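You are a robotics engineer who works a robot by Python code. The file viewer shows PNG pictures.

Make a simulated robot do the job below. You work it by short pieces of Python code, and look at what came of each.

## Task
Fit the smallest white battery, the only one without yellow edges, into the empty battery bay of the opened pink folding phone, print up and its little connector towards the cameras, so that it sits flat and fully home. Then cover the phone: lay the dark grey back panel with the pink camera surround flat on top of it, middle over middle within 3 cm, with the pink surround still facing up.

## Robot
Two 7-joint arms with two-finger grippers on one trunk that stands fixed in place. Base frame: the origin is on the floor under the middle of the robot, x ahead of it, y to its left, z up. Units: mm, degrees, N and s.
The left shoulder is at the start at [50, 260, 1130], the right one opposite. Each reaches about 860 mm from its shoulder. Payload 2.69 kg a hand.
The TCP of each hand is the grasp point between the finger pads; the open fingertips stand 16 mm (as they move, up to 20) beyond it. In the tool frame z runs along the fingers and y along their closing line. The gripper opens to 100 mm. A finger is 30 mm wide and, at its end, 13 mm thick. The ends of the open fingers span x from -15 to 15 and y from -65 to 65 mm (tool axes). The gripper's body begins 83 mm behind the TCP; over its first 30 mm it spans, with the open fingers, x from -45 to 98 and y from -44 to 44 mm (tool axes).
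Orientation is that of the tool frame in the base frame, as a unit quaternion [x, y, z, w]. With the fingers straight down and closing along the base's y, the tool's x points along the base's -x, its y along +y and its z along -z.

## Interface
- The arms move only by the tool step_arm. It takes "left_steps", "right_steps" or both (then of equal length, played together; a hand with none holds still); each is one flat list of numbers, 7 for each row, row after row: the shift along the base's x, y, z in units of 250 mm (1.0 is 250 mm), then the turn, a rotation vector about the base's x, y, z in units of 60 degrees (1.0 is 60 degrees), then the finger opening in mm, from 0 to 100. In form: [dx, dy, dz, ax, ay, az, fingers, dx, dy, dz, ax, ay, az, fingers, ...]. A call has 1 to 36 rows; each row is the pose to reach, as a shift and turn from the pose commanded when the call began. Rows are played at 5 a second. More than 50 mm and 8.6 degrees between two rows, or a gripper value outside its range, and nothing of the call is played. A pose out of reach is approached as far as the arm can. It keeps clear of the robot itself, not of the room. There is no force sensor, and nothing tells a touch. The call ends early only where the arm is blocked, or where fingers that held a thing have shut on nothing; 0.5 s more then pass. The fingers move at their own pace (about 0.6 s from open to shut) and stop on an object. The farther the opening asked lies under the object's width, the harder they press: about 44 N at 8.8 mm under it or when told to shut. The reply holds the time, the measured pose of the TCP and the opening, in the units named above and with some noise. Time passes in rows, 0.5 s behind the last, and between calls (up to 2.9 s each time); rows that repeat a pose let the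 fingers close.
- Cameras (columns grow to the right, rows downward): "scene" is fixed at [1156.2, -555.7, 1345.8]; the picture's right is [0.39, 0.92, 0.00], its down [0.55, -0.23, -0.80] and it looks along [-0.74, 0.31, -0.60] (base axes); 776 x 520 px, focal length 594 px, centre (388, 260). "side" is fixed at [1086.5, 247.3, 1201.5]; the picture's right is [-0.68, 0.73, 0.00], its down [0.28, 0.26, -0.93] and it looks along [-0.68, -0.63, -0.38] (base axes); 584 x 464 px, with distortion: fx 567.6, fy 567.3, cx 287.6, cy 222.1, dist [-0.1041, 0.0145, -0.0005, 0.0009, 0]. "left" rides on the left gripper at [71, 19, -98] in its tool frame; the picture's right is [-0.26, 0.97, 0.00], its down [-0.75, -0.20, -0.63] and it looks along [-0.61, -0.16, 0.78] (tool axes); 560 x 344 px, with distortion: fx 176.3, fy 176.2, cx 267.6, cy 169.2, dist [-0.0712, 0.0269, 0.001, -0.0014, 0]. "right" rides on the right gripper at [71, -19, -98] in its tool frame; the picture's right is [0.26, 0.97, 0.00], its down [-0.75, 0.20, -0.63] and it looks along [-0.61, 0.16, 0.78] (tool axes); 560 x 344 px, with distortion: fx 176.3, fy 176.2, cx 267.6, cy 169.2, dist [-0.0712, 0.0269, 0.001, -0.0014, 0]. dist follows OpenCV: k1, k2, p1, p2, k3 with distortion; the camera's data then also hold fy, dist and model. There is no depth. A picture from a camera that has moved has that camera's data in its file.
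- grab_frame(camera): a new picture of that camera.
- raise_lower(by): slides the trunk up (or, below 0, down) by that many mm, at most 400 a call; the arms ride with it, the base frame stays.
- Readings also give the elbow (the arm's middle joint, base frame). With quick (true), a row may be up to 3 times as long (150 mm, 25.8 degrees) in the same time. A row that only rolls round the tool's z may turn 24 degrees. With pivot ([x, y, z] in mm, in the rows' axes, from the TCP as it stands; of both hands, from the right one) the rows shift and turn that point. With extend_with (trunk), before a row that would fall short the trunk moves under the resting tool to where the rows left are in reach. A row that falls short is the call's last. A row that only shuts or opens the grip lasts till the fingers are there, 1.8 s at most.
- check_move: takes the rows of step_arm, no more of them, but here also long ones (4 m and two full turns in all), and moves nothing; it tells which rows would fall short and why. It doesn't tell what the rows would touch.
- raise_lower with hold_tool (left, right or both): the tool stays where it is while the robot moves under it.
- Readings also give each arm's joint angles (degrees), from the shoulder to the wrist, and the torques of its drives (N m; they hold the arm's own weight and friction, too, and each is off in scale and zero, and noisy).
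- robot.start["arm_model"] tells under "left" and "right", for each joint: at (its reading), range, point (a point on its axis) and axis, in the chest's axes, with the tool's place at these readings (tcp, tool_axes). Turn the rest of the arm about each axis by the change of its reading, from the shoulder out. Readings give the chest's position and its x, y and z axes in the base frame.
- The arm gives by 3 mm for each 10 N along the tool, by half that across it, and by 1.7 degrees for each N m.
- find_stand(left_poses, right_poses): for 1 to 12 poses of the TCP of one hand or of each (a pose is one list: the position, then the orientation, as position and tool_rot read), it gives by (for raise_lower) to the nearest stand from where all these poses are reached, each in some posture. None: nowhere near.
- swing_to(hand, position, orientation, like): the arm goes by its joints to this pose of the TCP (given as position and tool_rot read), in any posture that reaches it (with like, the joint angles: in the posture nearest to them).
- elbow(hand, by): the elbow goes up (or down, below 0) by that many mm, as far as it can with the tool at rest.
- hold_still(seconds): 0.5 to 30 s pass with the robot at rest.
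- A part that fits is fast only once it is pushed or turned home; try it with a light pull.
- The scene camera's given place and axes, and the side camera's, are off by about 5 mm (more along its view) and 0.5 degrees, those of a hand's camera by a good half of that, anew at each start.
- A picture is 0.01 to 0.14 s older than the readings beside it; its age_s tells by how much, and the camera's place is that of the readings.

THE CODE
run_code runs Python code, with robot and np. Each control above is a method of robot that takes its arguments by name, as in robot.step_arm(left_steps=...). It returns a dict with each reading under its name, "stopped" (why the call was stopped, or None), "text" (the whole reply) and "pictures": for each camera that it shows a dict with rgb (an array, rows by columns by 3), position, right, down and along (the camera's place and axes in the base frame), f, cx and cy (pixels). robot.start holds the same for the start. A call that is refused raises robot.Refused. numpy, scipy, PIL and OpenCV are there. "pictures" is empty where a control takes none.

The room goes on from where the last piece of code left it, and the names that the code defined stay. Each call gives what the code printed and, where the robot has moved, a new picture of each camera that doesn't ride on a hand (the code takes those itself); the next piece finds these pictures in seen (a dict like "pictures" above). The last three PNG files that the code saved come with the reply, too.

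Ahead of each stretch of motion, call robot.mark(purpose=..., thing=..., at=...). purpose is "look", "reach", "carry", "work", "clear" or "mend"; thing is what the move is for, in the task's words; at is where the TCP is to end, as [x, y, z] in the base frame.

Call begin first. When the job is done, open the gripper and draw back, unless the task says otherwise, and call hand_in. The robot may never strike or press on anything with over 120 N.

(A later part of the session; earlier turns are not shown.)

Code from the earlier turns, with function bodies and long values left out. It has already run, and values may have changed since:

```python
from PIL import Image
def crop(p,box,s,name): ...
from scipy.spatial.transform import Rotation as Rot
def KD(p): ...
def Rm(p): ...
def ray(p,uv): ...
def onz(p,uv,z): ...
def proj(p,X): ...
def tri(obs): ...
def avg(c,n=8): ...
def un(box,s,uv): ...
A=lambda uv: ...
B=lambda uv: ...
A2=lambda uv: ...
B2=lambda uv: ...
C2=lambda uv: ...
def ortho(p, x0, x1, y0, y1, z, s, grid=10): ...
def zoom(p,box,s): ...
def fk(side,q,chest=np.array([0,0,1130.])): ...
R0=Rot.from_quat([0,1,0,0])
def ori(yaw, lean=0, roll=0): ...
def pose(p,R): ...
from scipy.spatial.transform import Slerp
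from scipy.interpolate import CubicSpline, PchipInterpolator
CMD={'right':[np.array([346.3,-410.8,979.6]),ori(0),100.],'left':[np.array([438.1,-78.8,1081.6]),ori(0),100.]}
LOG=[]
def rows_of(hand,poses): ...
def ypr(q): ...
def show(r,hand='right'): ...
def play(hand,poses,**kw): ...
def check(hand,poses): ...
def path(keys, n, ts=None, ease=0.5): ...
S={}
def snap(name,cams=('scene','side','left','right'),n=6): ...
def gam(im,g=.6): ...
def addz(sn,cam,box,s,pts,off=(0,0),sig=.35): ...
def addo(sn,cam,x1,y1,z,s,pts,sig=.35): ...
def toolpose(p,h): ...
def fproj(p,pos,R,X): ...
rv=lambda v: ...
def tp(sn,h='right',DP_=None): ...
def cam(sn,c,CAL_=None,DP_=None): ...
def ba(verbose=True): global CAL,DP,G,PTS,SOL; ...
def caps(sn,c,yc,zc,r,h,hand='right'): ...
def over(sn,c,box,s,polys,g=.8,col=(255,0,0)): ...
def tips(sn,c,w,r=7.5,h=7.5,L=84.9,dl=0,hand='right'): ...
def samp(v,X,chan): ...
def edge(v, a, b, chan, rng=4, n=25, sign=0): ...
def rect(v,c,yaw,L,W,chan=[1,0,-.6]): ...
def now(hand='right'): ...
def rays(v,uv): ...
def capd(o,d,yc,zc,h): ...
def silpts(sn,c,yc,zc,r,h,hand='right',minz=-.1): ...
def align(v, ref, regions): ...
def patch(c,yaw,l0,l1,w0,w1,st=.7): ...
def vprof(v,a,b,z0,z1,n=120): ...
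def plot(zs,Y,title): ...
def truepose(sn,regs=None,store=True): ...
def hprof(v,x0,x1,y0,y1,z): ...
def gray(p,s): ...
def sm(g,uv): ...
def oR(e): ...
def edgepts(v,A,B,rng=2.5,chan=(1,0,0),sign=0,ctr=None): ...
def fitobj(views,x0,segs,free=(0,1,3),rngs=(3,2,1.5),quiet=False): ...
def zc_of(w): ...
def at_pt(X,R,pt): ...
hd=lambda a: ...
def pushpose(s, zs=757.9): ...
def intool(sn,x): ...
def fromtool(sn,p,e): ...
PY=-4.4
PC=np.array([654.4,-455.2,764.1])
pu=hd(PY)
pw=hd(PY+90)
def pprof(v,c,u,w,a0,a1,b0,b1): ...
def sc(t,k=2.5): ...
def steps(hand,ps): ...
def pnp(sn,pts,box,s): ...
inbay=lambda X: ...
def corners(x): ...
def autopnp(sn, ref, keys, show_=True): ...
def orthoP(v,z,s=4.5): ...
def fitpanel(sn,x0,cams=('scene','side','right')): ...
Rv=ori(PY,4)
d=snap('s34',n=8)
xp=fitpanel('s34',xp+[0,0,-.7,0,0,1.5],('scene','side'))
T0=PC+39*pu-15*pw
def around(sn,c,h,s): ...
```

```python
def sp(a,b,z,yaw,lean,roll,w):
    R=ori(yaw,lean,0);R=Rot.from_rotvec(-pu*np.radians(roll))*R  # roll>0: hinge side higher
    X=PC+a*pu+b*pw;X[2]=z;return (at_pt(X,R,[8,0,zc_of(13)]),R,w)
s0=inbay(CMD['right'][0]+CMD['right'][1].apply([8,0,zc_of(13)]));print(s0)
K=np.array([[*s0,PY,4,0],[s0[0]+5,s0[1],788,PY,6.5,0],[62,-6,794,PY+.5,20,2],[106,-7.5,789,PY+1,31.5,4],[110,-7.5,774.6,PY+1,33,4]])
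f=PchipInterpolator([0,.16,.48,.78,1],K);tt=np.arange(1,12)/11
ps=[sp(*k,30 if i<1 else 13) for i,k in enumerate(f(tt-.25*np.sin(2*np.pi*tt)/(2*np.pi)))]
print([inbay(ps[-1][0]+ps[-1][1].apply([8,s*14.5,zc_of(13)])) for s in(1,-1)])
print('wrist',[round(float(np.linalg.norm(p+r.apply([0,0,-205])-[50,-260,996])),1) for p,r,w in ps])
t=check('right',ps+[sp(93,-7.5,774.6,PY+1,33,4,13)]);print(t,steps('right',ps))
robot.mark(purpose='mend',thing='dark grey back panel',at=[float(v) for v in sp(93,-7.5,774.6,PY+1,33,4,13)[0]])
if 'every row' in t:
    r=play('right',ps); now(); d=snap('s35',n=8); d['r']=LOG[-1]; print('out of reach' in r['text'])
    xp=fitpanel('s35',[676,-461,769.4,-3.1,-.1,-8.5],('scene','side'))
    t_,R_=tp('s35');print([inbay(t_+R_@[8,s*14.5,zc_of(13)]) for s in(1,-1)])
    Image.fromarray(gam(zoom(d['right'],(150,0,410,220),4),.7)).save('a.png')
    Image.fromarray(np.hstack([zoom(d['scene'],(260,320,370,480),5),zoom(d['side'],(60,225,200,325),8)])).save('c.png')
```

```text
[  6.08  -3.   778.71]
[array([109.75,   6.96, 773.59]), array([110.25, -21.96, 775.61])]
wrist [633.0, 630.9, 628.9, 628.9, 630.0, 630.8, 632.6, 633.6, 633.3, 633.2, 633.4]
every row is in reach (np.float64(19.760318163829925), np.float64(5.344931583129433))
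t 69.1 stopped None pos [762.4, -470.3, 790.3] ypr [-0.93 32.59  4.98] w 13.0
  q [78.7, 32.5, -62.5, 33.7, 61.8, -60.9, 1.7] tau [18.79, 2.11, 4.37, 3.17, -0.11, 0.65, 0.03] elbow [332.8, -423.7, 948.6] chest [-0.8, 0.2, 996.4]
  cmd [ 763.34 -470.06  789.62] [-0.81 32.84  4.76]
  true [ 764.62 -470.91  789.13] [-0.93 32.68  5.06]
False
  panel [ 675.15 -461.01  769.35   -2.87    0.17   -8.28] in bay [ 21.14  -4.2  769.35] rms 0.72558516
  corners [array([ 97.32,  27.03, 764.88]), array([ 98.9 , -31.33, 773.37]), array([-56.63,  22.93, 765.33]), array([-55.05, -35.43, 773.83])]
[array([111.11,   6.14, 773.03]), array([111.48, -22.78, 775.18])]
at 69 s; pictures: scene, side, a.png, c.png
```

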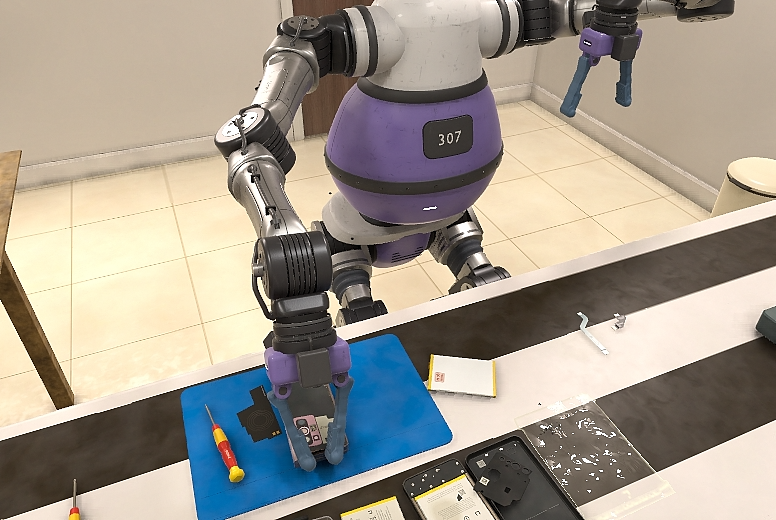

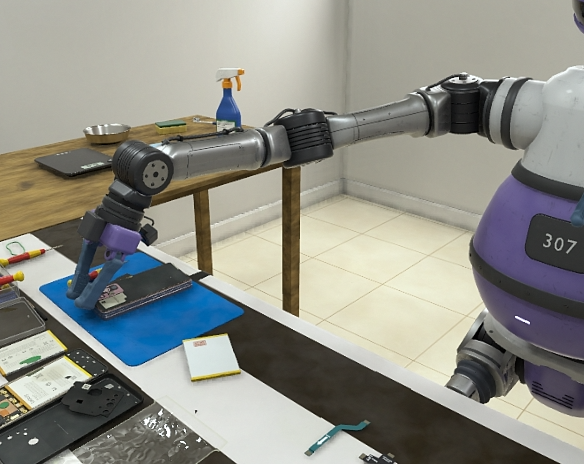

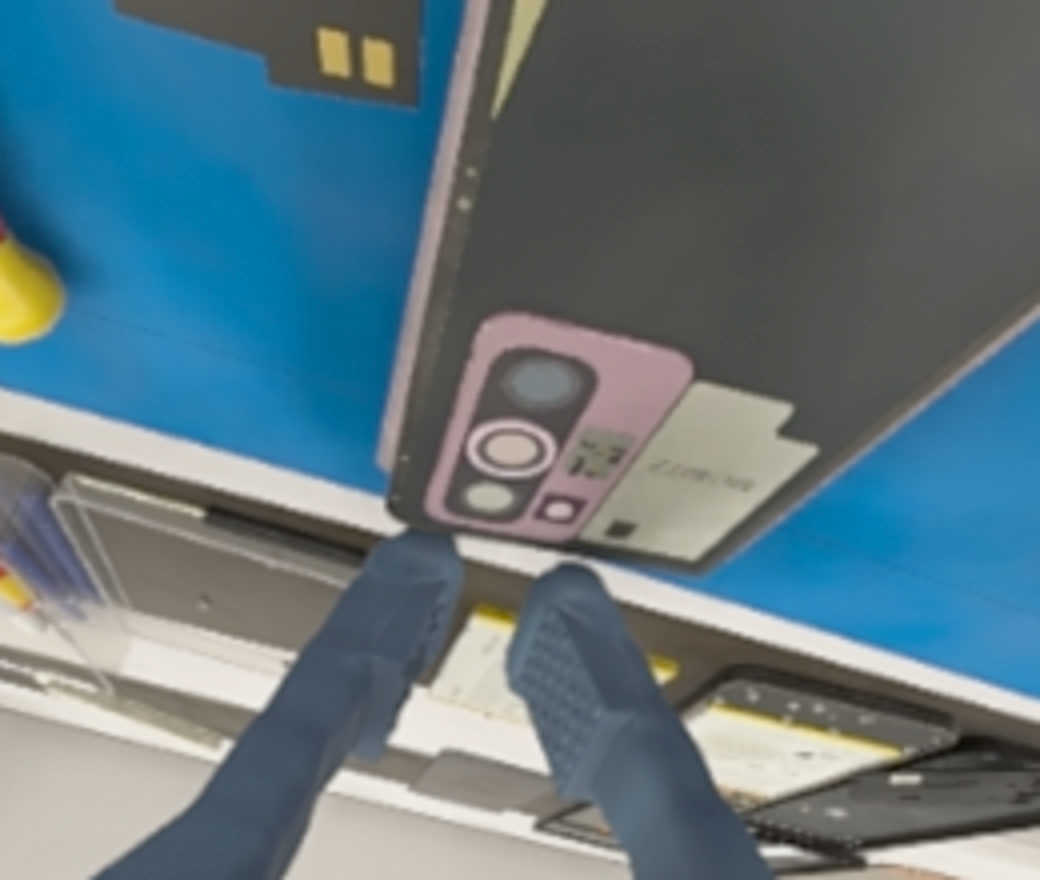

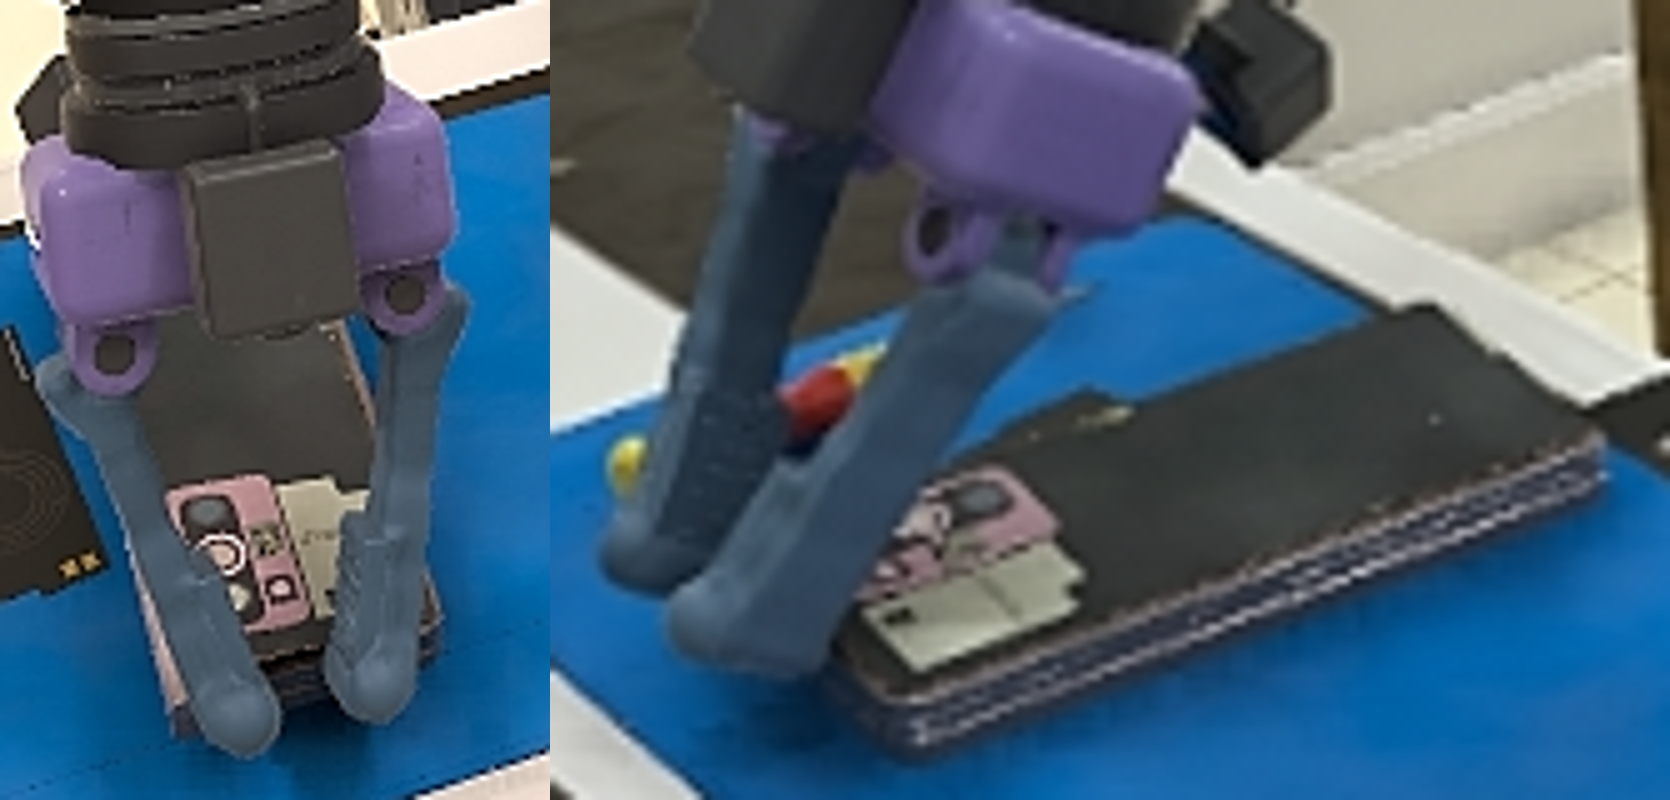

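```python
ps=[sp(a,b,z,PY+1,33,3.5,13) for a,b,z in[(107,-7,775),(103,-7.3,775.2),(99,-8,775.2),(95.5,-8.7,775.2),(93.3,-9,775.2),(93,-9,775.2),(97,-9,776),(101,-9,780)]]
r=play('right',ps); now(); d=snap('s36',n=8); d['r']=LOG[-1]; print('out of reach' in r['text'])
xp=fitpanel('s36',[664,-460.5,769,-5.5,-3,0],('scene','side'))
Image.fromarray(gam(zoom(d['right'],(150,0,410,220),4),.7)).save('a.png')
Image.fromarray(np.hstack([zoom(d['scene'],(260,320,370,480),5),zoom(d['side'],(70,225,210,325),8)])).save('c.png')
```

```text
t 71.0 stopped None pos [753.7, -470.1, 795.2] ypr [-1.24 32.84  4.3 ] w 13.0
  q [77.6, 35.6, -62.0, 39.7, 61.5, -62.4, 4.4] tau [17.79, 2.31, 4.55, 2.99, -0.19, 0.55, 0.05] elbow [325.4, -438.5, 945.4] chest [-0.9, 0.4, 996.4]
  cmd [ 754.24 -470.99  795.03] [-1.13 32.87  4.17]
  true [ 754.64 -472.25  795.77] [-1.24 32.95  4.43]
False
  panel [ 659.1  -456.68  765.3   -12.07   -6.7     8.01] in bay [  4.8   -1.12 765.3 ] rms 1.006382
  corners [array([ 84.01,  17.69, 778.37]), array([ 77.17, -40.34, 770.21]), array([-67.57,  38.1 , 760.39]), array([-74.41, -19.93, 752.23])]
at 71 s; pictures: scene, side, a.png, c.png
```

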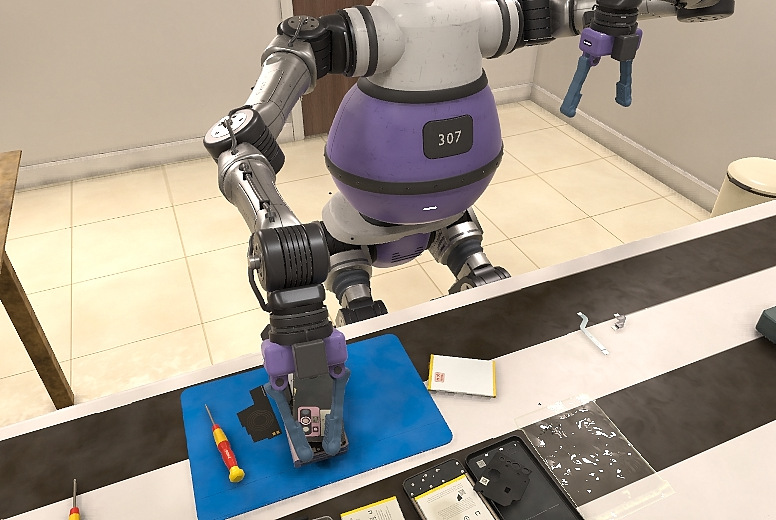

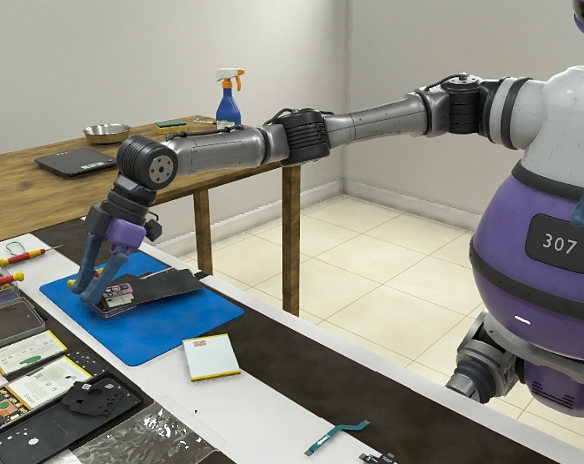

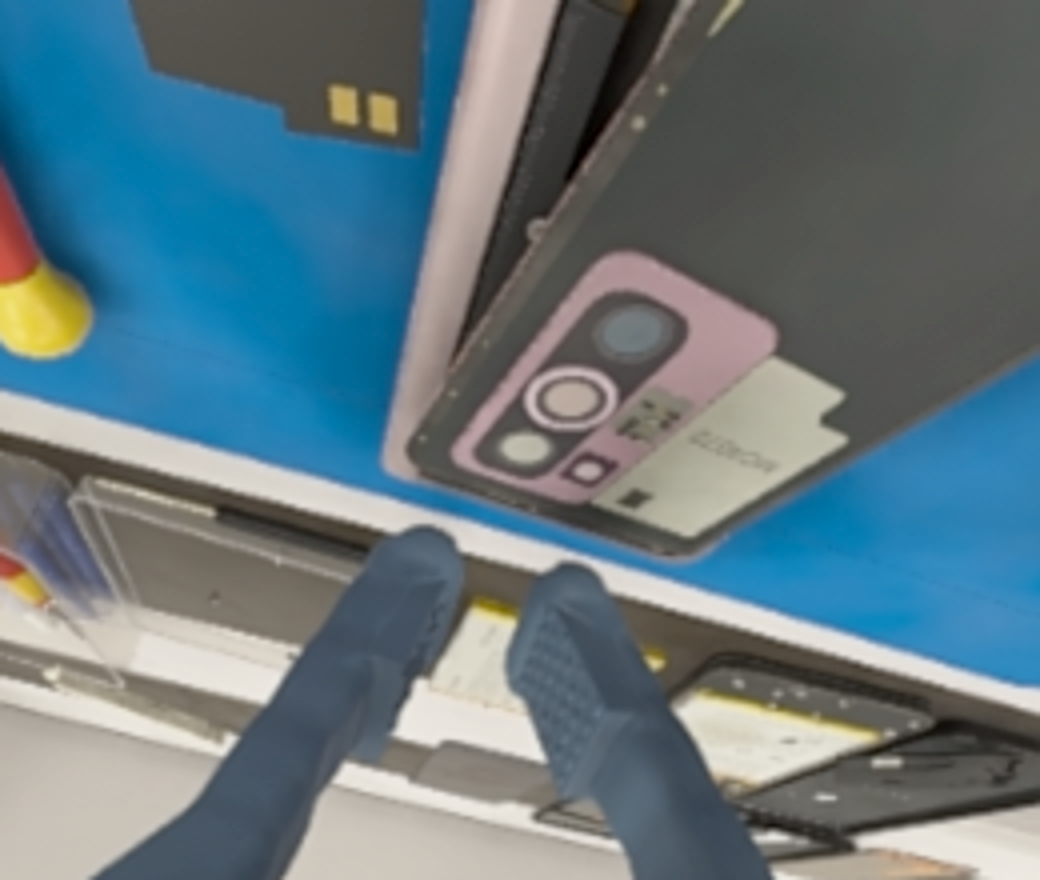

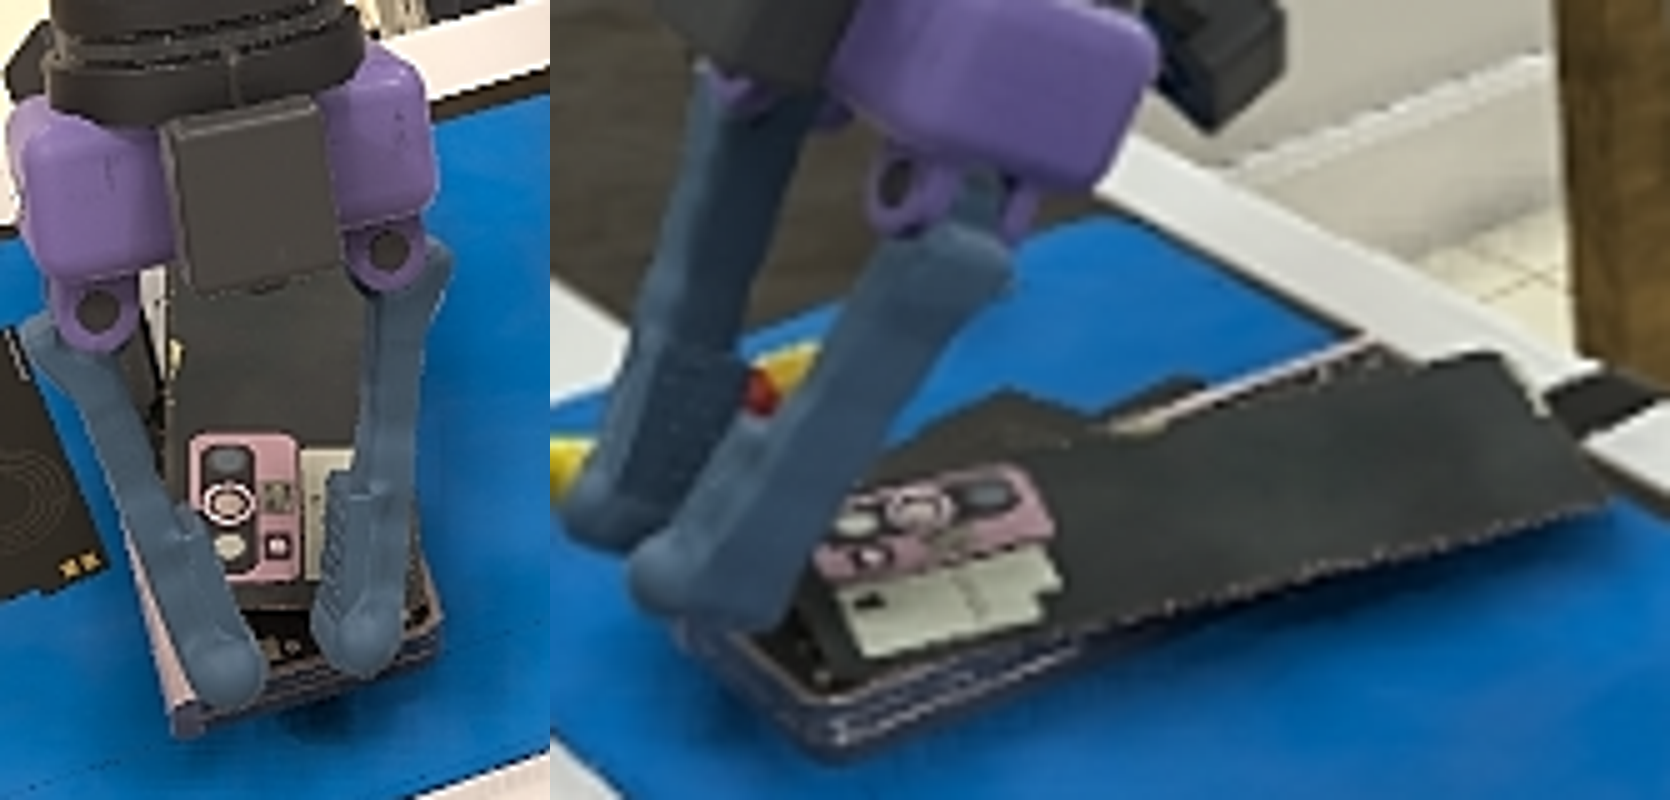

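```python
Z=lambda q:un((150,0),4,q);Sc=lambda q:un((260,320),5,q);Sd=lambda q:un((70,225),8,(q[0]-550,q[1]))
vs=[cam('s36',c) for c in['right','scene','side']]
for k,(a,b,c_) in dict(lens2=((632,328),(227,461),(983,497)),ring=((571,397),(228,502),(919,509)),lens=((524,449),(229,546),(858,520)),flash=((589,468),(277,545),(872,555))).items():
    X,e=tri([(vs[0],Z(a)),(vs[1],Sc(b)),(vs[2],Sd(c_))]);print(k,inbay(X),np.round(e,2))
print('sq',inbay(tri([(vs[0],Z((635,498))),(vs[2],Sd((868,603)))])[0]),'gold',inbay(tri([(vs[1],Sc((175,355))),(vs[2],Sd((1145,425)))])[0]))
c0=PC+12*pu+12*pw
xp=fitpanel('s36',[c0[0],c0[1],767.5,-19,-1.5,-5],('scene','side'))
xp=fitpanel('s36',xp)
def outline(sn,c,x):
    v=cam(sn,c);R=oR(x[3:]);return fproj(v,v['position'],v['R'],np.array([x[:3]+R@[a,b,0] for a,b in[(77,29.6),(77,-29.6),(-77,-29.6),(-77,29.6)]]))
Image.fromarray(over('s36','side',(80,250,215,330),10,[outline('s36','side',xp)],.7)).save('a.png')
Image.fromarray(gam(zoom(S['s36']['right'],(200,0,440,160),6),.55)).save('b.png')
```

```text
lens2 [ 44.04 -10.56 771.93] [0.81 0.61 0.51]
ring [ 56.66 -13.02 772.99] [1.06 0.54 0.74]
lens [ 68.84 -15.48 773.7 ] [1.25 0.55 1.09]
flash [ 71.06  -4.62 771.63] [1.01 0.44 0.71]
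sq [ 77.87   6.   768.57] gold [  5.84 -15.31 771.27]
  panel [ 666.03 -445.16  767.08  -15.4    -1.55   -8.14] in bay [ 10.82  10.9  767.08] rms 0.7400903
  corners [array([ 92.07,  24.87, 764.99]), array([ 80.7 , -32.42, 773.34]), array([-59.05,  54.23, 760.82]), array([-70.42,  -3.06, 769.17])]
code48:21: RuntimeWarning: invalid value encountered in divide
  v=vs[c];a=sm(gi[c],fproj(v,v['position'],v['R'],x[:3]+X@R.T));o.append((a-a.mean())/a.std()-t)
Traceback (most recent call last):
  File "code57", line 9, in <module>
    xp=fitpanel('s36',xp)
  File "code48", line 23, in fitpanel
    f=least_squares(res,x,loss='soft_l1',f_scale=.4,jac=lambda x:np.stack([(res(x+e)-res(x-e))/.1 for e in np.eye(6)*.05],1));x=f.x
ValueError: Residuals are not finite in the initial point.
at 71 s; pictures: none, as the robot has not moved
```

```python
def gripat(x,up=0,a=-15):
    Rp_=Rot.from_euler('ZYX',x[3:]+[0,0,-.8],degrees=True);R=Rp_*R0
    X=x[:3]+oR(x[3:])@[a,0,0+up];return at_pt(X,R,[0,0,zc_of(59.3)]),R
def path6(keys,rots,ws,n,ts,ease=.3):
    f=PchipInterpolator(ts,np.array(keys,float));g=PchipInterpolator(ts,np.array([(r*rots[0].inv()).as_rotvec() for r in rots]))
    t=np.arange(1,n+1)/n;s=t-ease*np.sin(2*np.pi*t)/(2*np.pi)
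    return [(f(q),Rot.from_rotvec(g(q))*rots[0],ws[i] if np.ndim(ws) else ws) for i,q in enumerate(s)]
ph,Rh=gripat(xp,14);pg,_=gripat(xp);c0,r0,_=CMD['right'];sl=Slerp([0,1],Rot.concatenate([r0,Rh]))
robot.mark(purpose='mend',thing='dark grey back panel',at=[float(v) for v in pg])
ps=path6([c0,c0+[-3,1,13],(c0+ph)/2+[0,0,19],ph+[4,0,7],ph],[sl(q) for q in[0,.03,.48,.96,1]],[13,13]+[70]*9,11,[0,.17,.52,.87,1],.2)
print('wrist',[round(float(np.linalg.norm(p+r.apply([0,0,-205])-[50,-260,996])),1) for p,r,w in ps])
print('low',[round(float(min((p+r.apply([sx,sy*(w/2+8),14]))[2] for sx in(8,-8) for sy in(1,-1))-8),1) for p,r,w in ps])
t=check('right',ps+[(pg,Rh,70)]);print(t,steps('right',ps))
if 'every row' in t:
    r=play('right',ps); now(); d=snap('s37',n=10); d['r']=LOG[-1]; print('out of reach' in r['text'])
    Image.fromarray(gam(zoom(d['right'],(170,20,390,240),4.5),.7)).save('a.png')
    Image.fromarray(np.hstack([zoom(d['scene'],(260,320,370,480),5),zoom(d['side'],(70,225,210,325),8)])).save('c.png')
    xq=fitpanel('s37',xp,('scene','side')); xp=fitpanel('s37',xq); intool('s37',xp)
    xr=fitpanel('s37',xp,('right',)); intool('s37',xr)
```

```text
wrist [624.7, 624.2, 622.9, 620.1, 617.8, 617.2, 618.2, 619.9, 621.2, 621.9, 622.2]
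low [777.0, 782.4, 783.2, 785.1, 786.1, 785.9, 782.9, 778.4, 774.1, 770.2, 766.0]
every row is in reach (np.float64(19.162352094717445), np.float64(6.075572833399749))
t 73.7 stopped None pos [651.3, -438.3, 795.5] ypr [-15.3    1.89   8.89] w 70.5
  q [82.6, 32.8, -68.4, 41.6, 63.7, -98.4, 21.0] tau [17.66, 1.17, 4.63, 2.2, -0.21, 0.03, 0.02] elbow [333.2, -423.8, 967.8] chest [0.2, 0.4, 995.8]
  cmd [ 651.96 -436.91  794.71] [-15.4    1.55   8.94]
  true [ 652.26 -438.42  794.22] [-15.52   1.88   8.77]
False
  panel [ 666.6  -444.81  767.2   -15.7    -1.7    -8.14] in bay [ 11.37  11.29 767.2 ] rms 0.4037286
  corners [array([ 92.69,  24.82, 765.31]), array([ 81.  , -32.4 , 773.66]), array([-58.26,  54.98, 760.73]), array([-69.95,  -2.24, 769.08])]
  panel [ 666.67 -444.71  767.25  -15.69   -1.74   -8.12] in bay [ 11.43  11.4  767.25] rms 0.36414322
  corners [array([ 92.74,  24.95, 765.41]), array([ 81.06, -32.28, 773.74]), array([-58.21,  55.07, 760.75]), array([-69.89,  -2.16, 769.08])]
  in tool [-14.68   2.    27.49] [-0.14  0.16  0.65]
  panel [ 666.49 -444.61  767.47  -15.61   -1.71   -8.06] in bay [ 11.24  11.48 767.47] rms 0.26139468
  corners [array([ 92.54,  25.15, 765.64]), array([ 80.94, -32.11, 773.9 ]), array([-58.45,  55.08, 761.04]), array([-70.06,  -2.18, 769.3 ])]
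  in tool [-14.49   2.02  27.25] [-0.06  0.18  0.71]
at 74 s; pictures: scene, side, a.png, c.png
```

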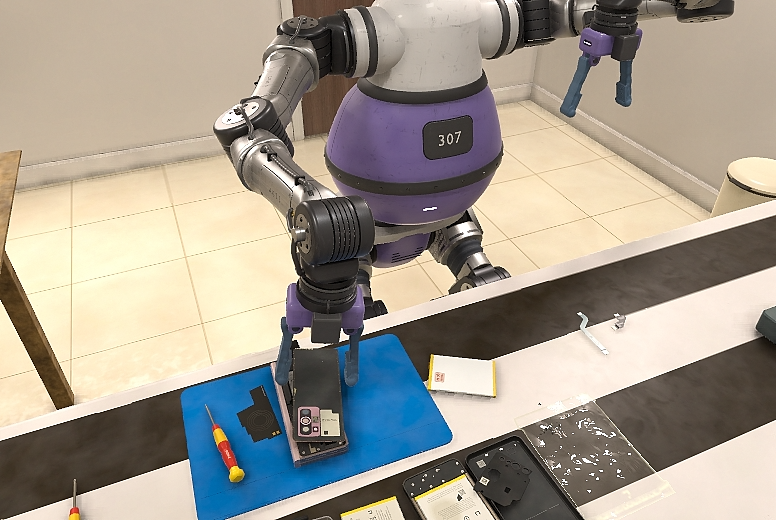

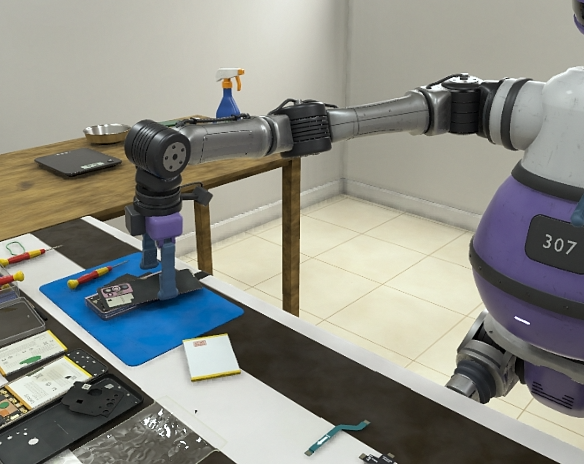

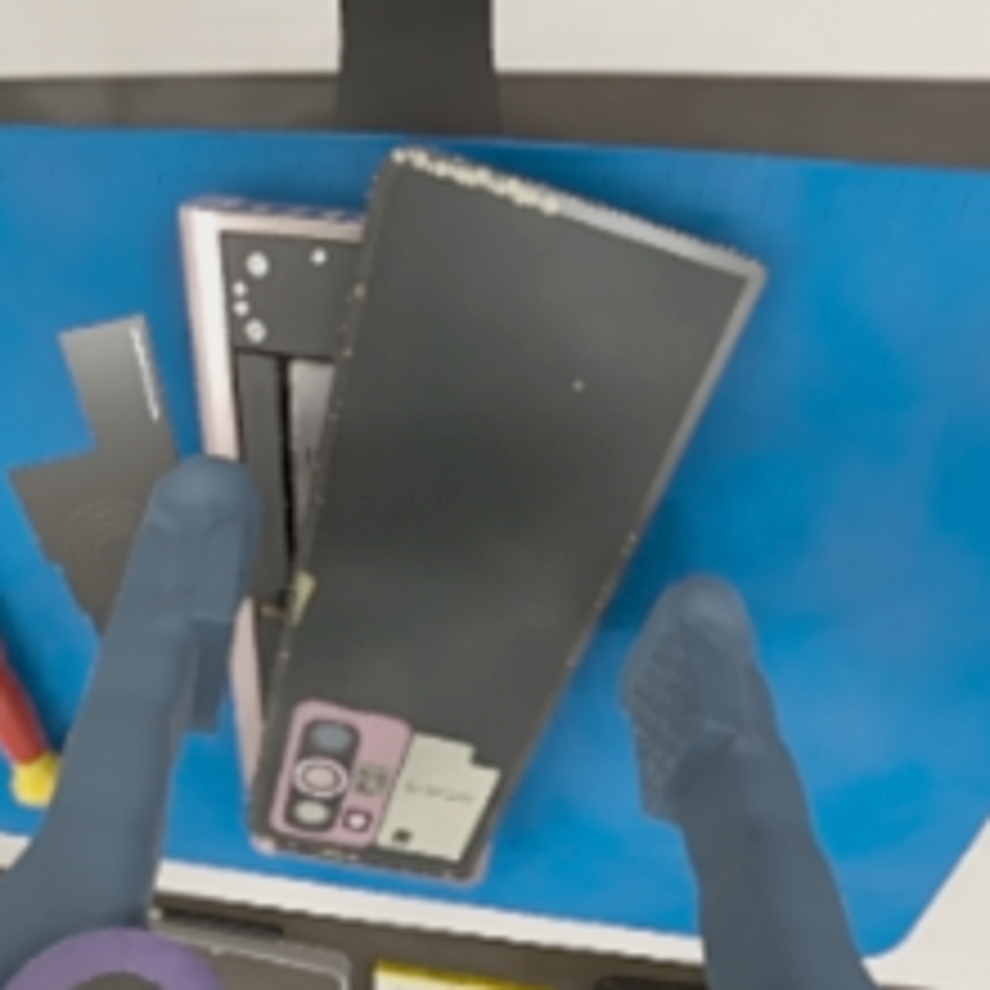

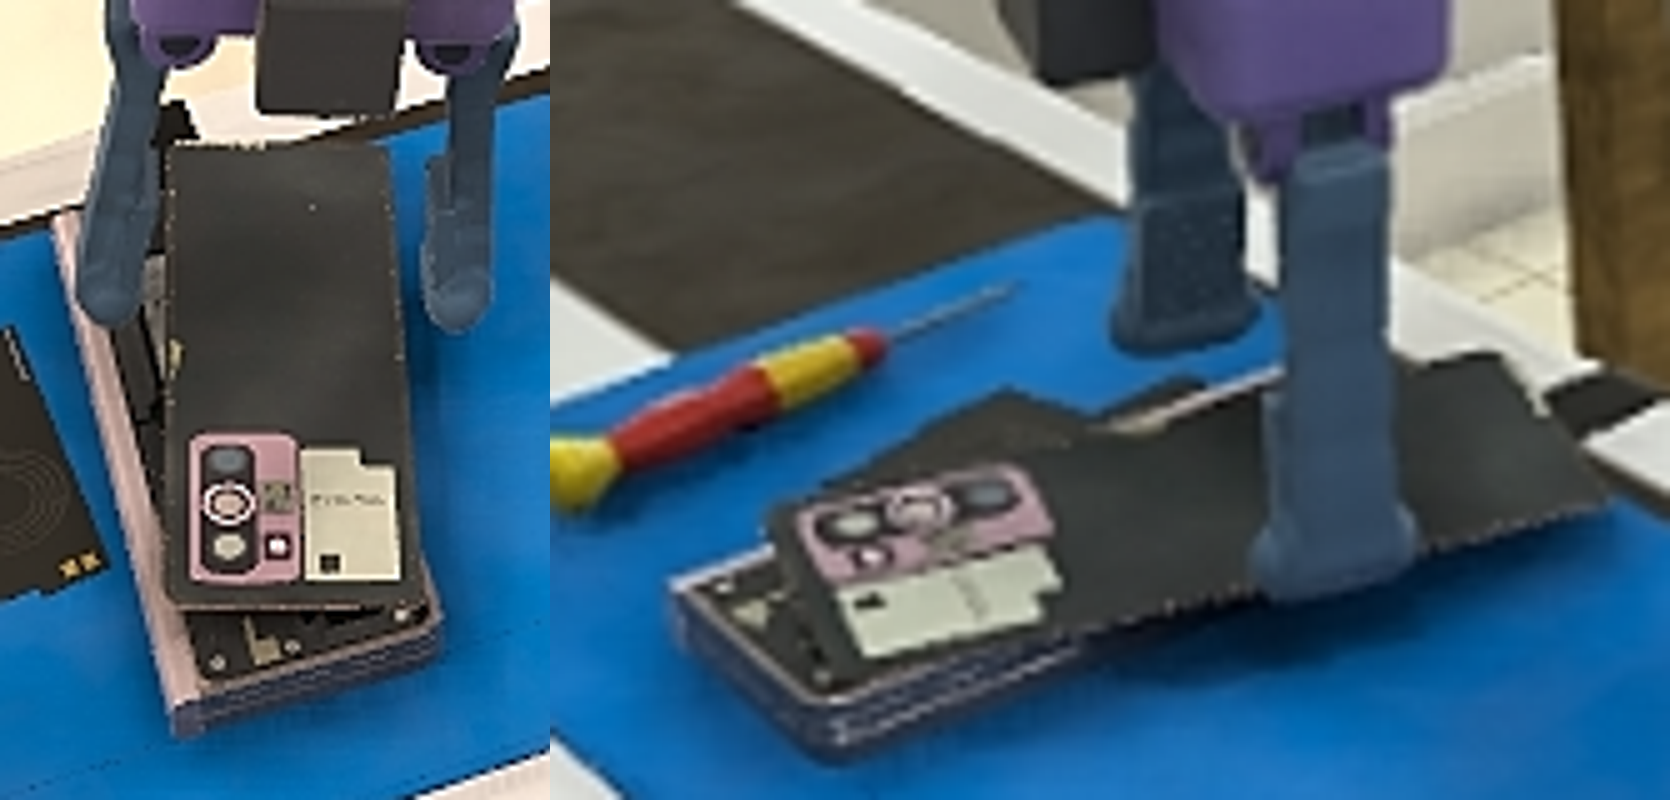

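```python
c0=CMD['right'][0];Rh2=Rot.from_euler('z',-.2,degrees=True)*Rh
ps=[(c0+Rh.apply(v_),Rh2,w_) for v_,w_ in[([0,1,3.5],70),([0,1.9,9],67),([0,2,13],67)]]
r=play('right',ps); now(); d=snap('s38',n=8); d['r']=LOG[-1]
xr=fitpanel('s38',xp,('right',)); pin,ein=intool('s38',xr)
t_,R_=tp('s38');print([inbay(t_+R_@[0,s*41.5,14]) for s in(1,-1)])
Image.fromarray(gam(zoom(d['right'],(170,20,390,240),4.5),.7)).save('a.png')
Image.fromarray(np.hstack([zoom(d['scene'],(260,320,370,480),5),zoom(d['side'],(70,225,210,325),8)])).save('c.png')
```

```text
t 74.8 stopped None pos [651.8, -437.4, 782.2] ypr [-15.41   1.9    8.89] w 67.3
  q [81.3, 32.7, -68.2, 41.6, 63.4, -97.2, 21.2] tau [17.8, 1.19, 4.56, 2.07, -0.23, 0.07, 0.08] elbow [335.0, -424.0, 958.0] chest [0.2, 0.4, 995.8]
  cmd [ 652.29 -437.05  781.56] [-15.6    1.55   8.94]
  true [ 651.89 -437.69  782.  ] [-15.49   1.78   8.8 ]
  panel [ 665.93 -444.53  767.85  -15.59   -1.65   -8.11] in bay [ 10.68  11.53 767.85] rms 0.23254563
  corners [array([ 91.97,  25.22, 765.91]), array([ 80.4 , -32.03, 774.23]), array([-59.05,  55.09, 761.47]), array([-70.61,  -2.17, 769.8 ])]
  in tool [-14.91  -0.57  14.88] [-0.07  0.14  0.68]
[array([  4.25,  55.29, 761.82]), array([-11.92, -25.12, 774.51])]
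at 75 s; pictures: scene, side, a.png, c.png
```

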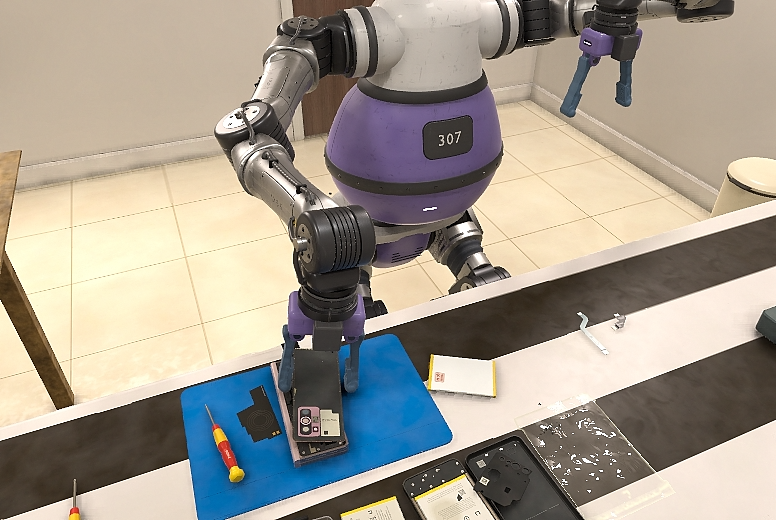

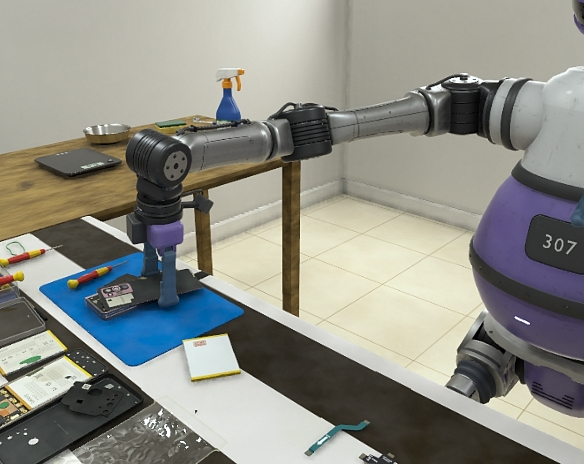

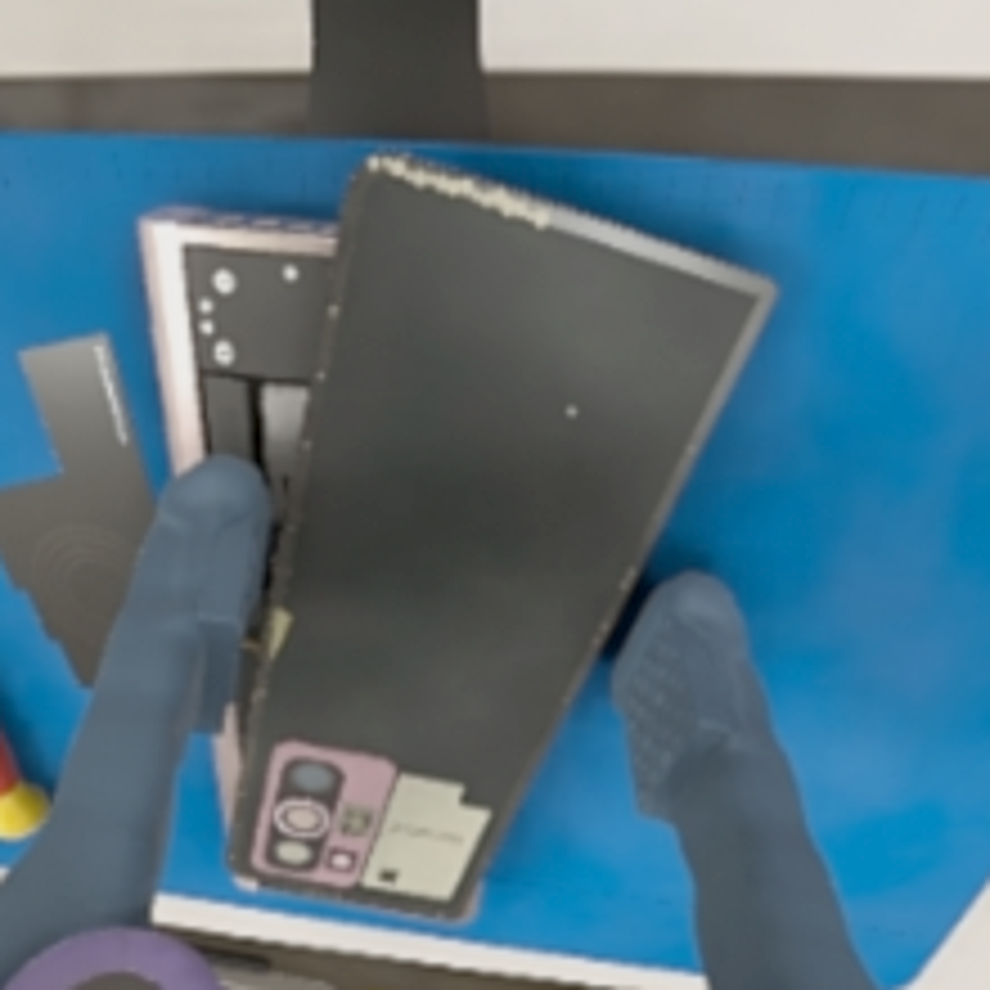

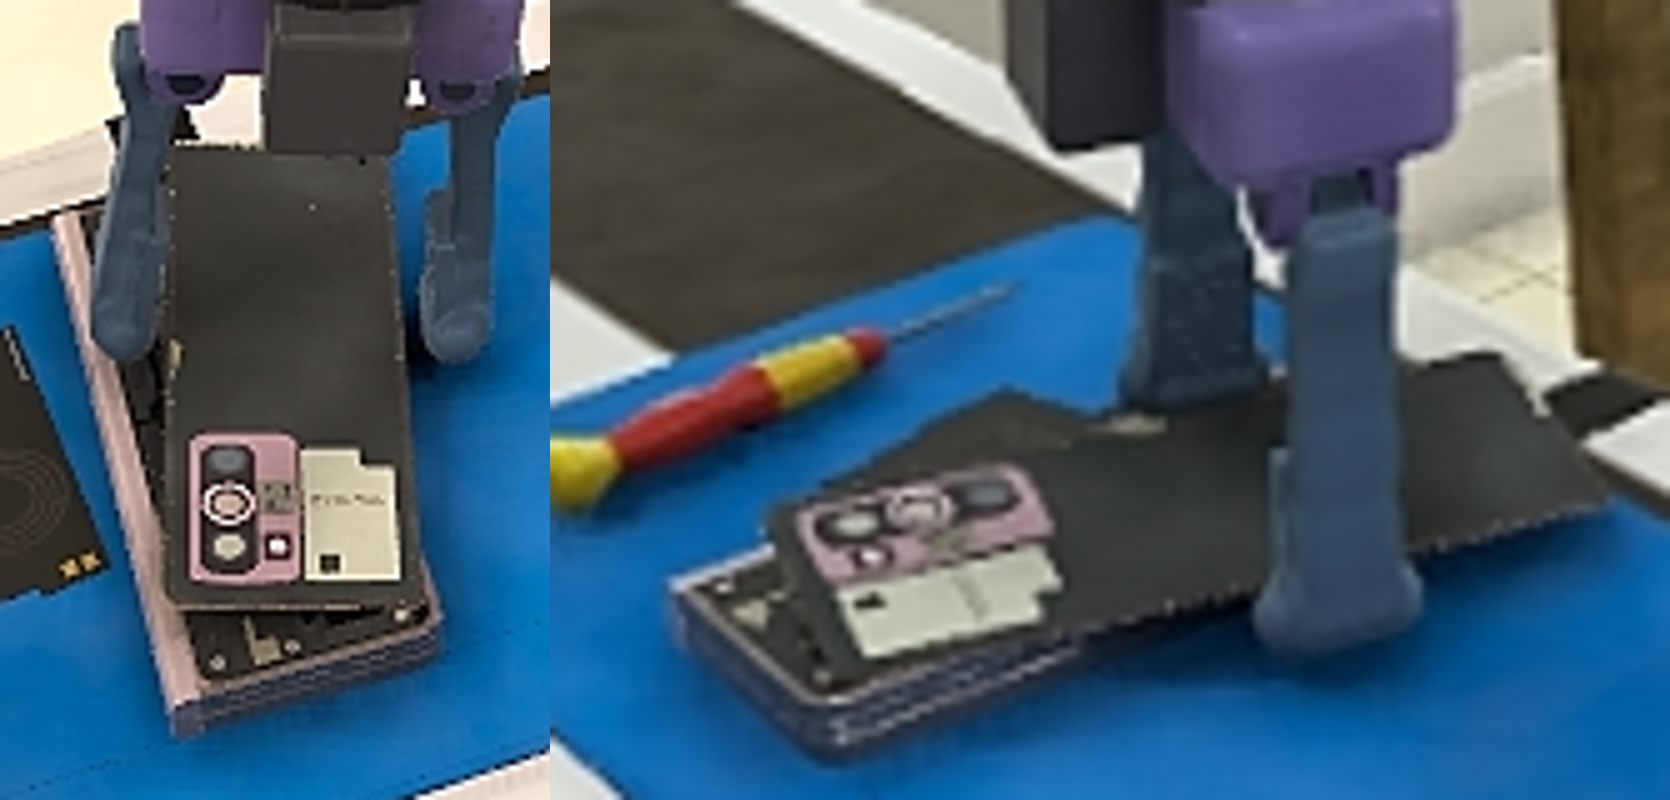

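```python
c1=CMD['right'][0]+Rh.apply([0,-.4,1.2]);Rh3=Rh2*Rot.from_euler('x',-.3,degrees=True)
r=play('right',[(c1,Rh3,67),(c1,Rh3,63),(c1,Rh3,53)]); d=snap('s39',cams=('right',),n=6)
xr=fitpanel('s39',xp,('right',)); pin,ein=intool('s39',xr)
def hold_at(a,b,z,e):
    Rp_=Rot.from_euler('ZYX',e,degrees=True);R=Rp_*Rot.from_euler('ZYX',ein,degrees=True).inv()*R0
    X=PC+a*pu+b*pw;X[2]=z;return at_pt(X,R,pin),R
if r['right_width']>58 and abs(pin[2]-14)<1.8:
    pt,Rt=hold_at(11.5,-6.5,776,[PY,-3,0]);sl=Slerp([0,1],Rot.concatenate([Rh3,Rt]))
    robot.mark(purpose='mend',thing='dark grey back panel',at=[float(v) for v in pt-[0,0,3]])
    ps=path6([c1,c1+[0,0,7],(c1+pt)/2+[0,2,7.5],pt],[sl(q) for q in[0,.15,.7,1]],53,8,[0,.27,.6,1],.4)
    t=check('right',ps);print(t,steps('right',ps),ypr(Rt))
    print('outer tip',[inbay(p+r_.apply([0,37.6,14.4])).round(1).tolist() for p,r_,w in ps])
    if 'every row' in t:
        play('right',ps); now(); d=snap('s40',n=8); d['r']=LOG[-1]
        xp=fitpanel('s40',fromtool('s40',pin,ein)); intool('s40',xp)
        xq=fitpanel('s40',xp,('scene','side'))
        t_,R_=tp('s40');print([inbay(t_+R_@[8,s*37.6,14.35]) for s in(1,-1)])
        Image.fromarray(gam(zoom(d['right'],(170,20,390,240),4.5),.7)).save('a.png')
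        Image.fromarray(np.hstack([zoom(d['scene'],(260,320,370,480),5),zoom(d['side'],(70,225,210,325),8)])).save('c.png')
```

```text
t 76.2 stopped None pos [651.7, -439.3, 781.5] ypr [-15.3    1.89   8.89] w 60.7
  q [81.2, 32.8, -68.2, 41.7, 63.4, -97.1, 21.1] tau [17.89, 1.66, 4.83, 2.07, -0.2, -0.04, 0.01] elbow [333.0, -423.5, 958.7] chest [0.2, 0.4, 995.8]
  cmd [ 652.17 -437.62  780.44] [-15.6    1.55   8.64]
  panel [ 665.46 -444.48  767.97  -15.85   -1.48   -8.18] in bay [ 10.21  11.54 767.97] rms 0.24571207
  corners [array([ 91.55,  24.86, 765.76]), array([ 79.75, -32.33, 774.15]), array([-59.34,  55.41, 761.78]), array([-71.14,  -1.78, 770.17])]
  in tool [-15.03   0.76  13.16] [-0.26  0.3   0.72]
every row is in reach (np.float64(6.417679193127394), np.float64(4.632365456727917)) [-4.14  3.29  0.73]
outer tip [[3.6, 51.7, 763.1], [3.2, 51.9, 766.2], [2.3, 51.9, 769.8], [-0.1, 47.2, 774.1], [-1.9, 41.6, 775.8], [-2.8, 36.9, 775.7], [-3.4, 33.2, 774.7], [-3.6, 30.2, 773.4]]
t 78.1 stopped None pos [649.0, -462.2, 788.3] ypr [-4.1   3.25  1.03] w 60.7
  q [81.2, 38.2, -66.5, 42.6, 70.6, -93.7, 5.9] tau [17.87, 1.88, 5.05, 2.1, -0.02, 0.13, -0.01] elbow [318.0, -451.7, 959.7] chest [0.2, 0.3, 995.5]
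  cmd [ 649.6  -462.02  788.29] [-4.14  3.29  0.73]
  true [ 647.55 -462.04  788.39] [-4.2   3.28  1.06]
  panel [ 665.02 -463.15  774.88   -4.51   -3.31    0.11] in bay [ 11.2   -7.11 774.88] rms 0.4321865
  corners [array([ 88.12,  22.24, 779.38]), array([ 88.01, -36.76, 779.27]), array([-65.62,  22.53, 770.49]), array([-65.73, -36.47, 770.38])]
  in tool [-16.69   0.44  14.48] [-0.31 -0.03  1.15]
  panel [ 665.54 -463.51  775.34   -4.48   -3.34    0.11] in bay [ 11.74  -7.43 775.34] rms 0.40588266
  corners [array([ 88.65,  21.96, 779.88]), array([ 88.57, -37.04, 779.77]), array([-65.09,  22.17, 770.9 ]), array([-65.16, -36.83, 770.79])]
[array([-13.55,  29.96, 772.91]), array([-13.38, -45.23, 774.3 ])]
at 78 s; pictures: scene, side, a.png, c.png
```

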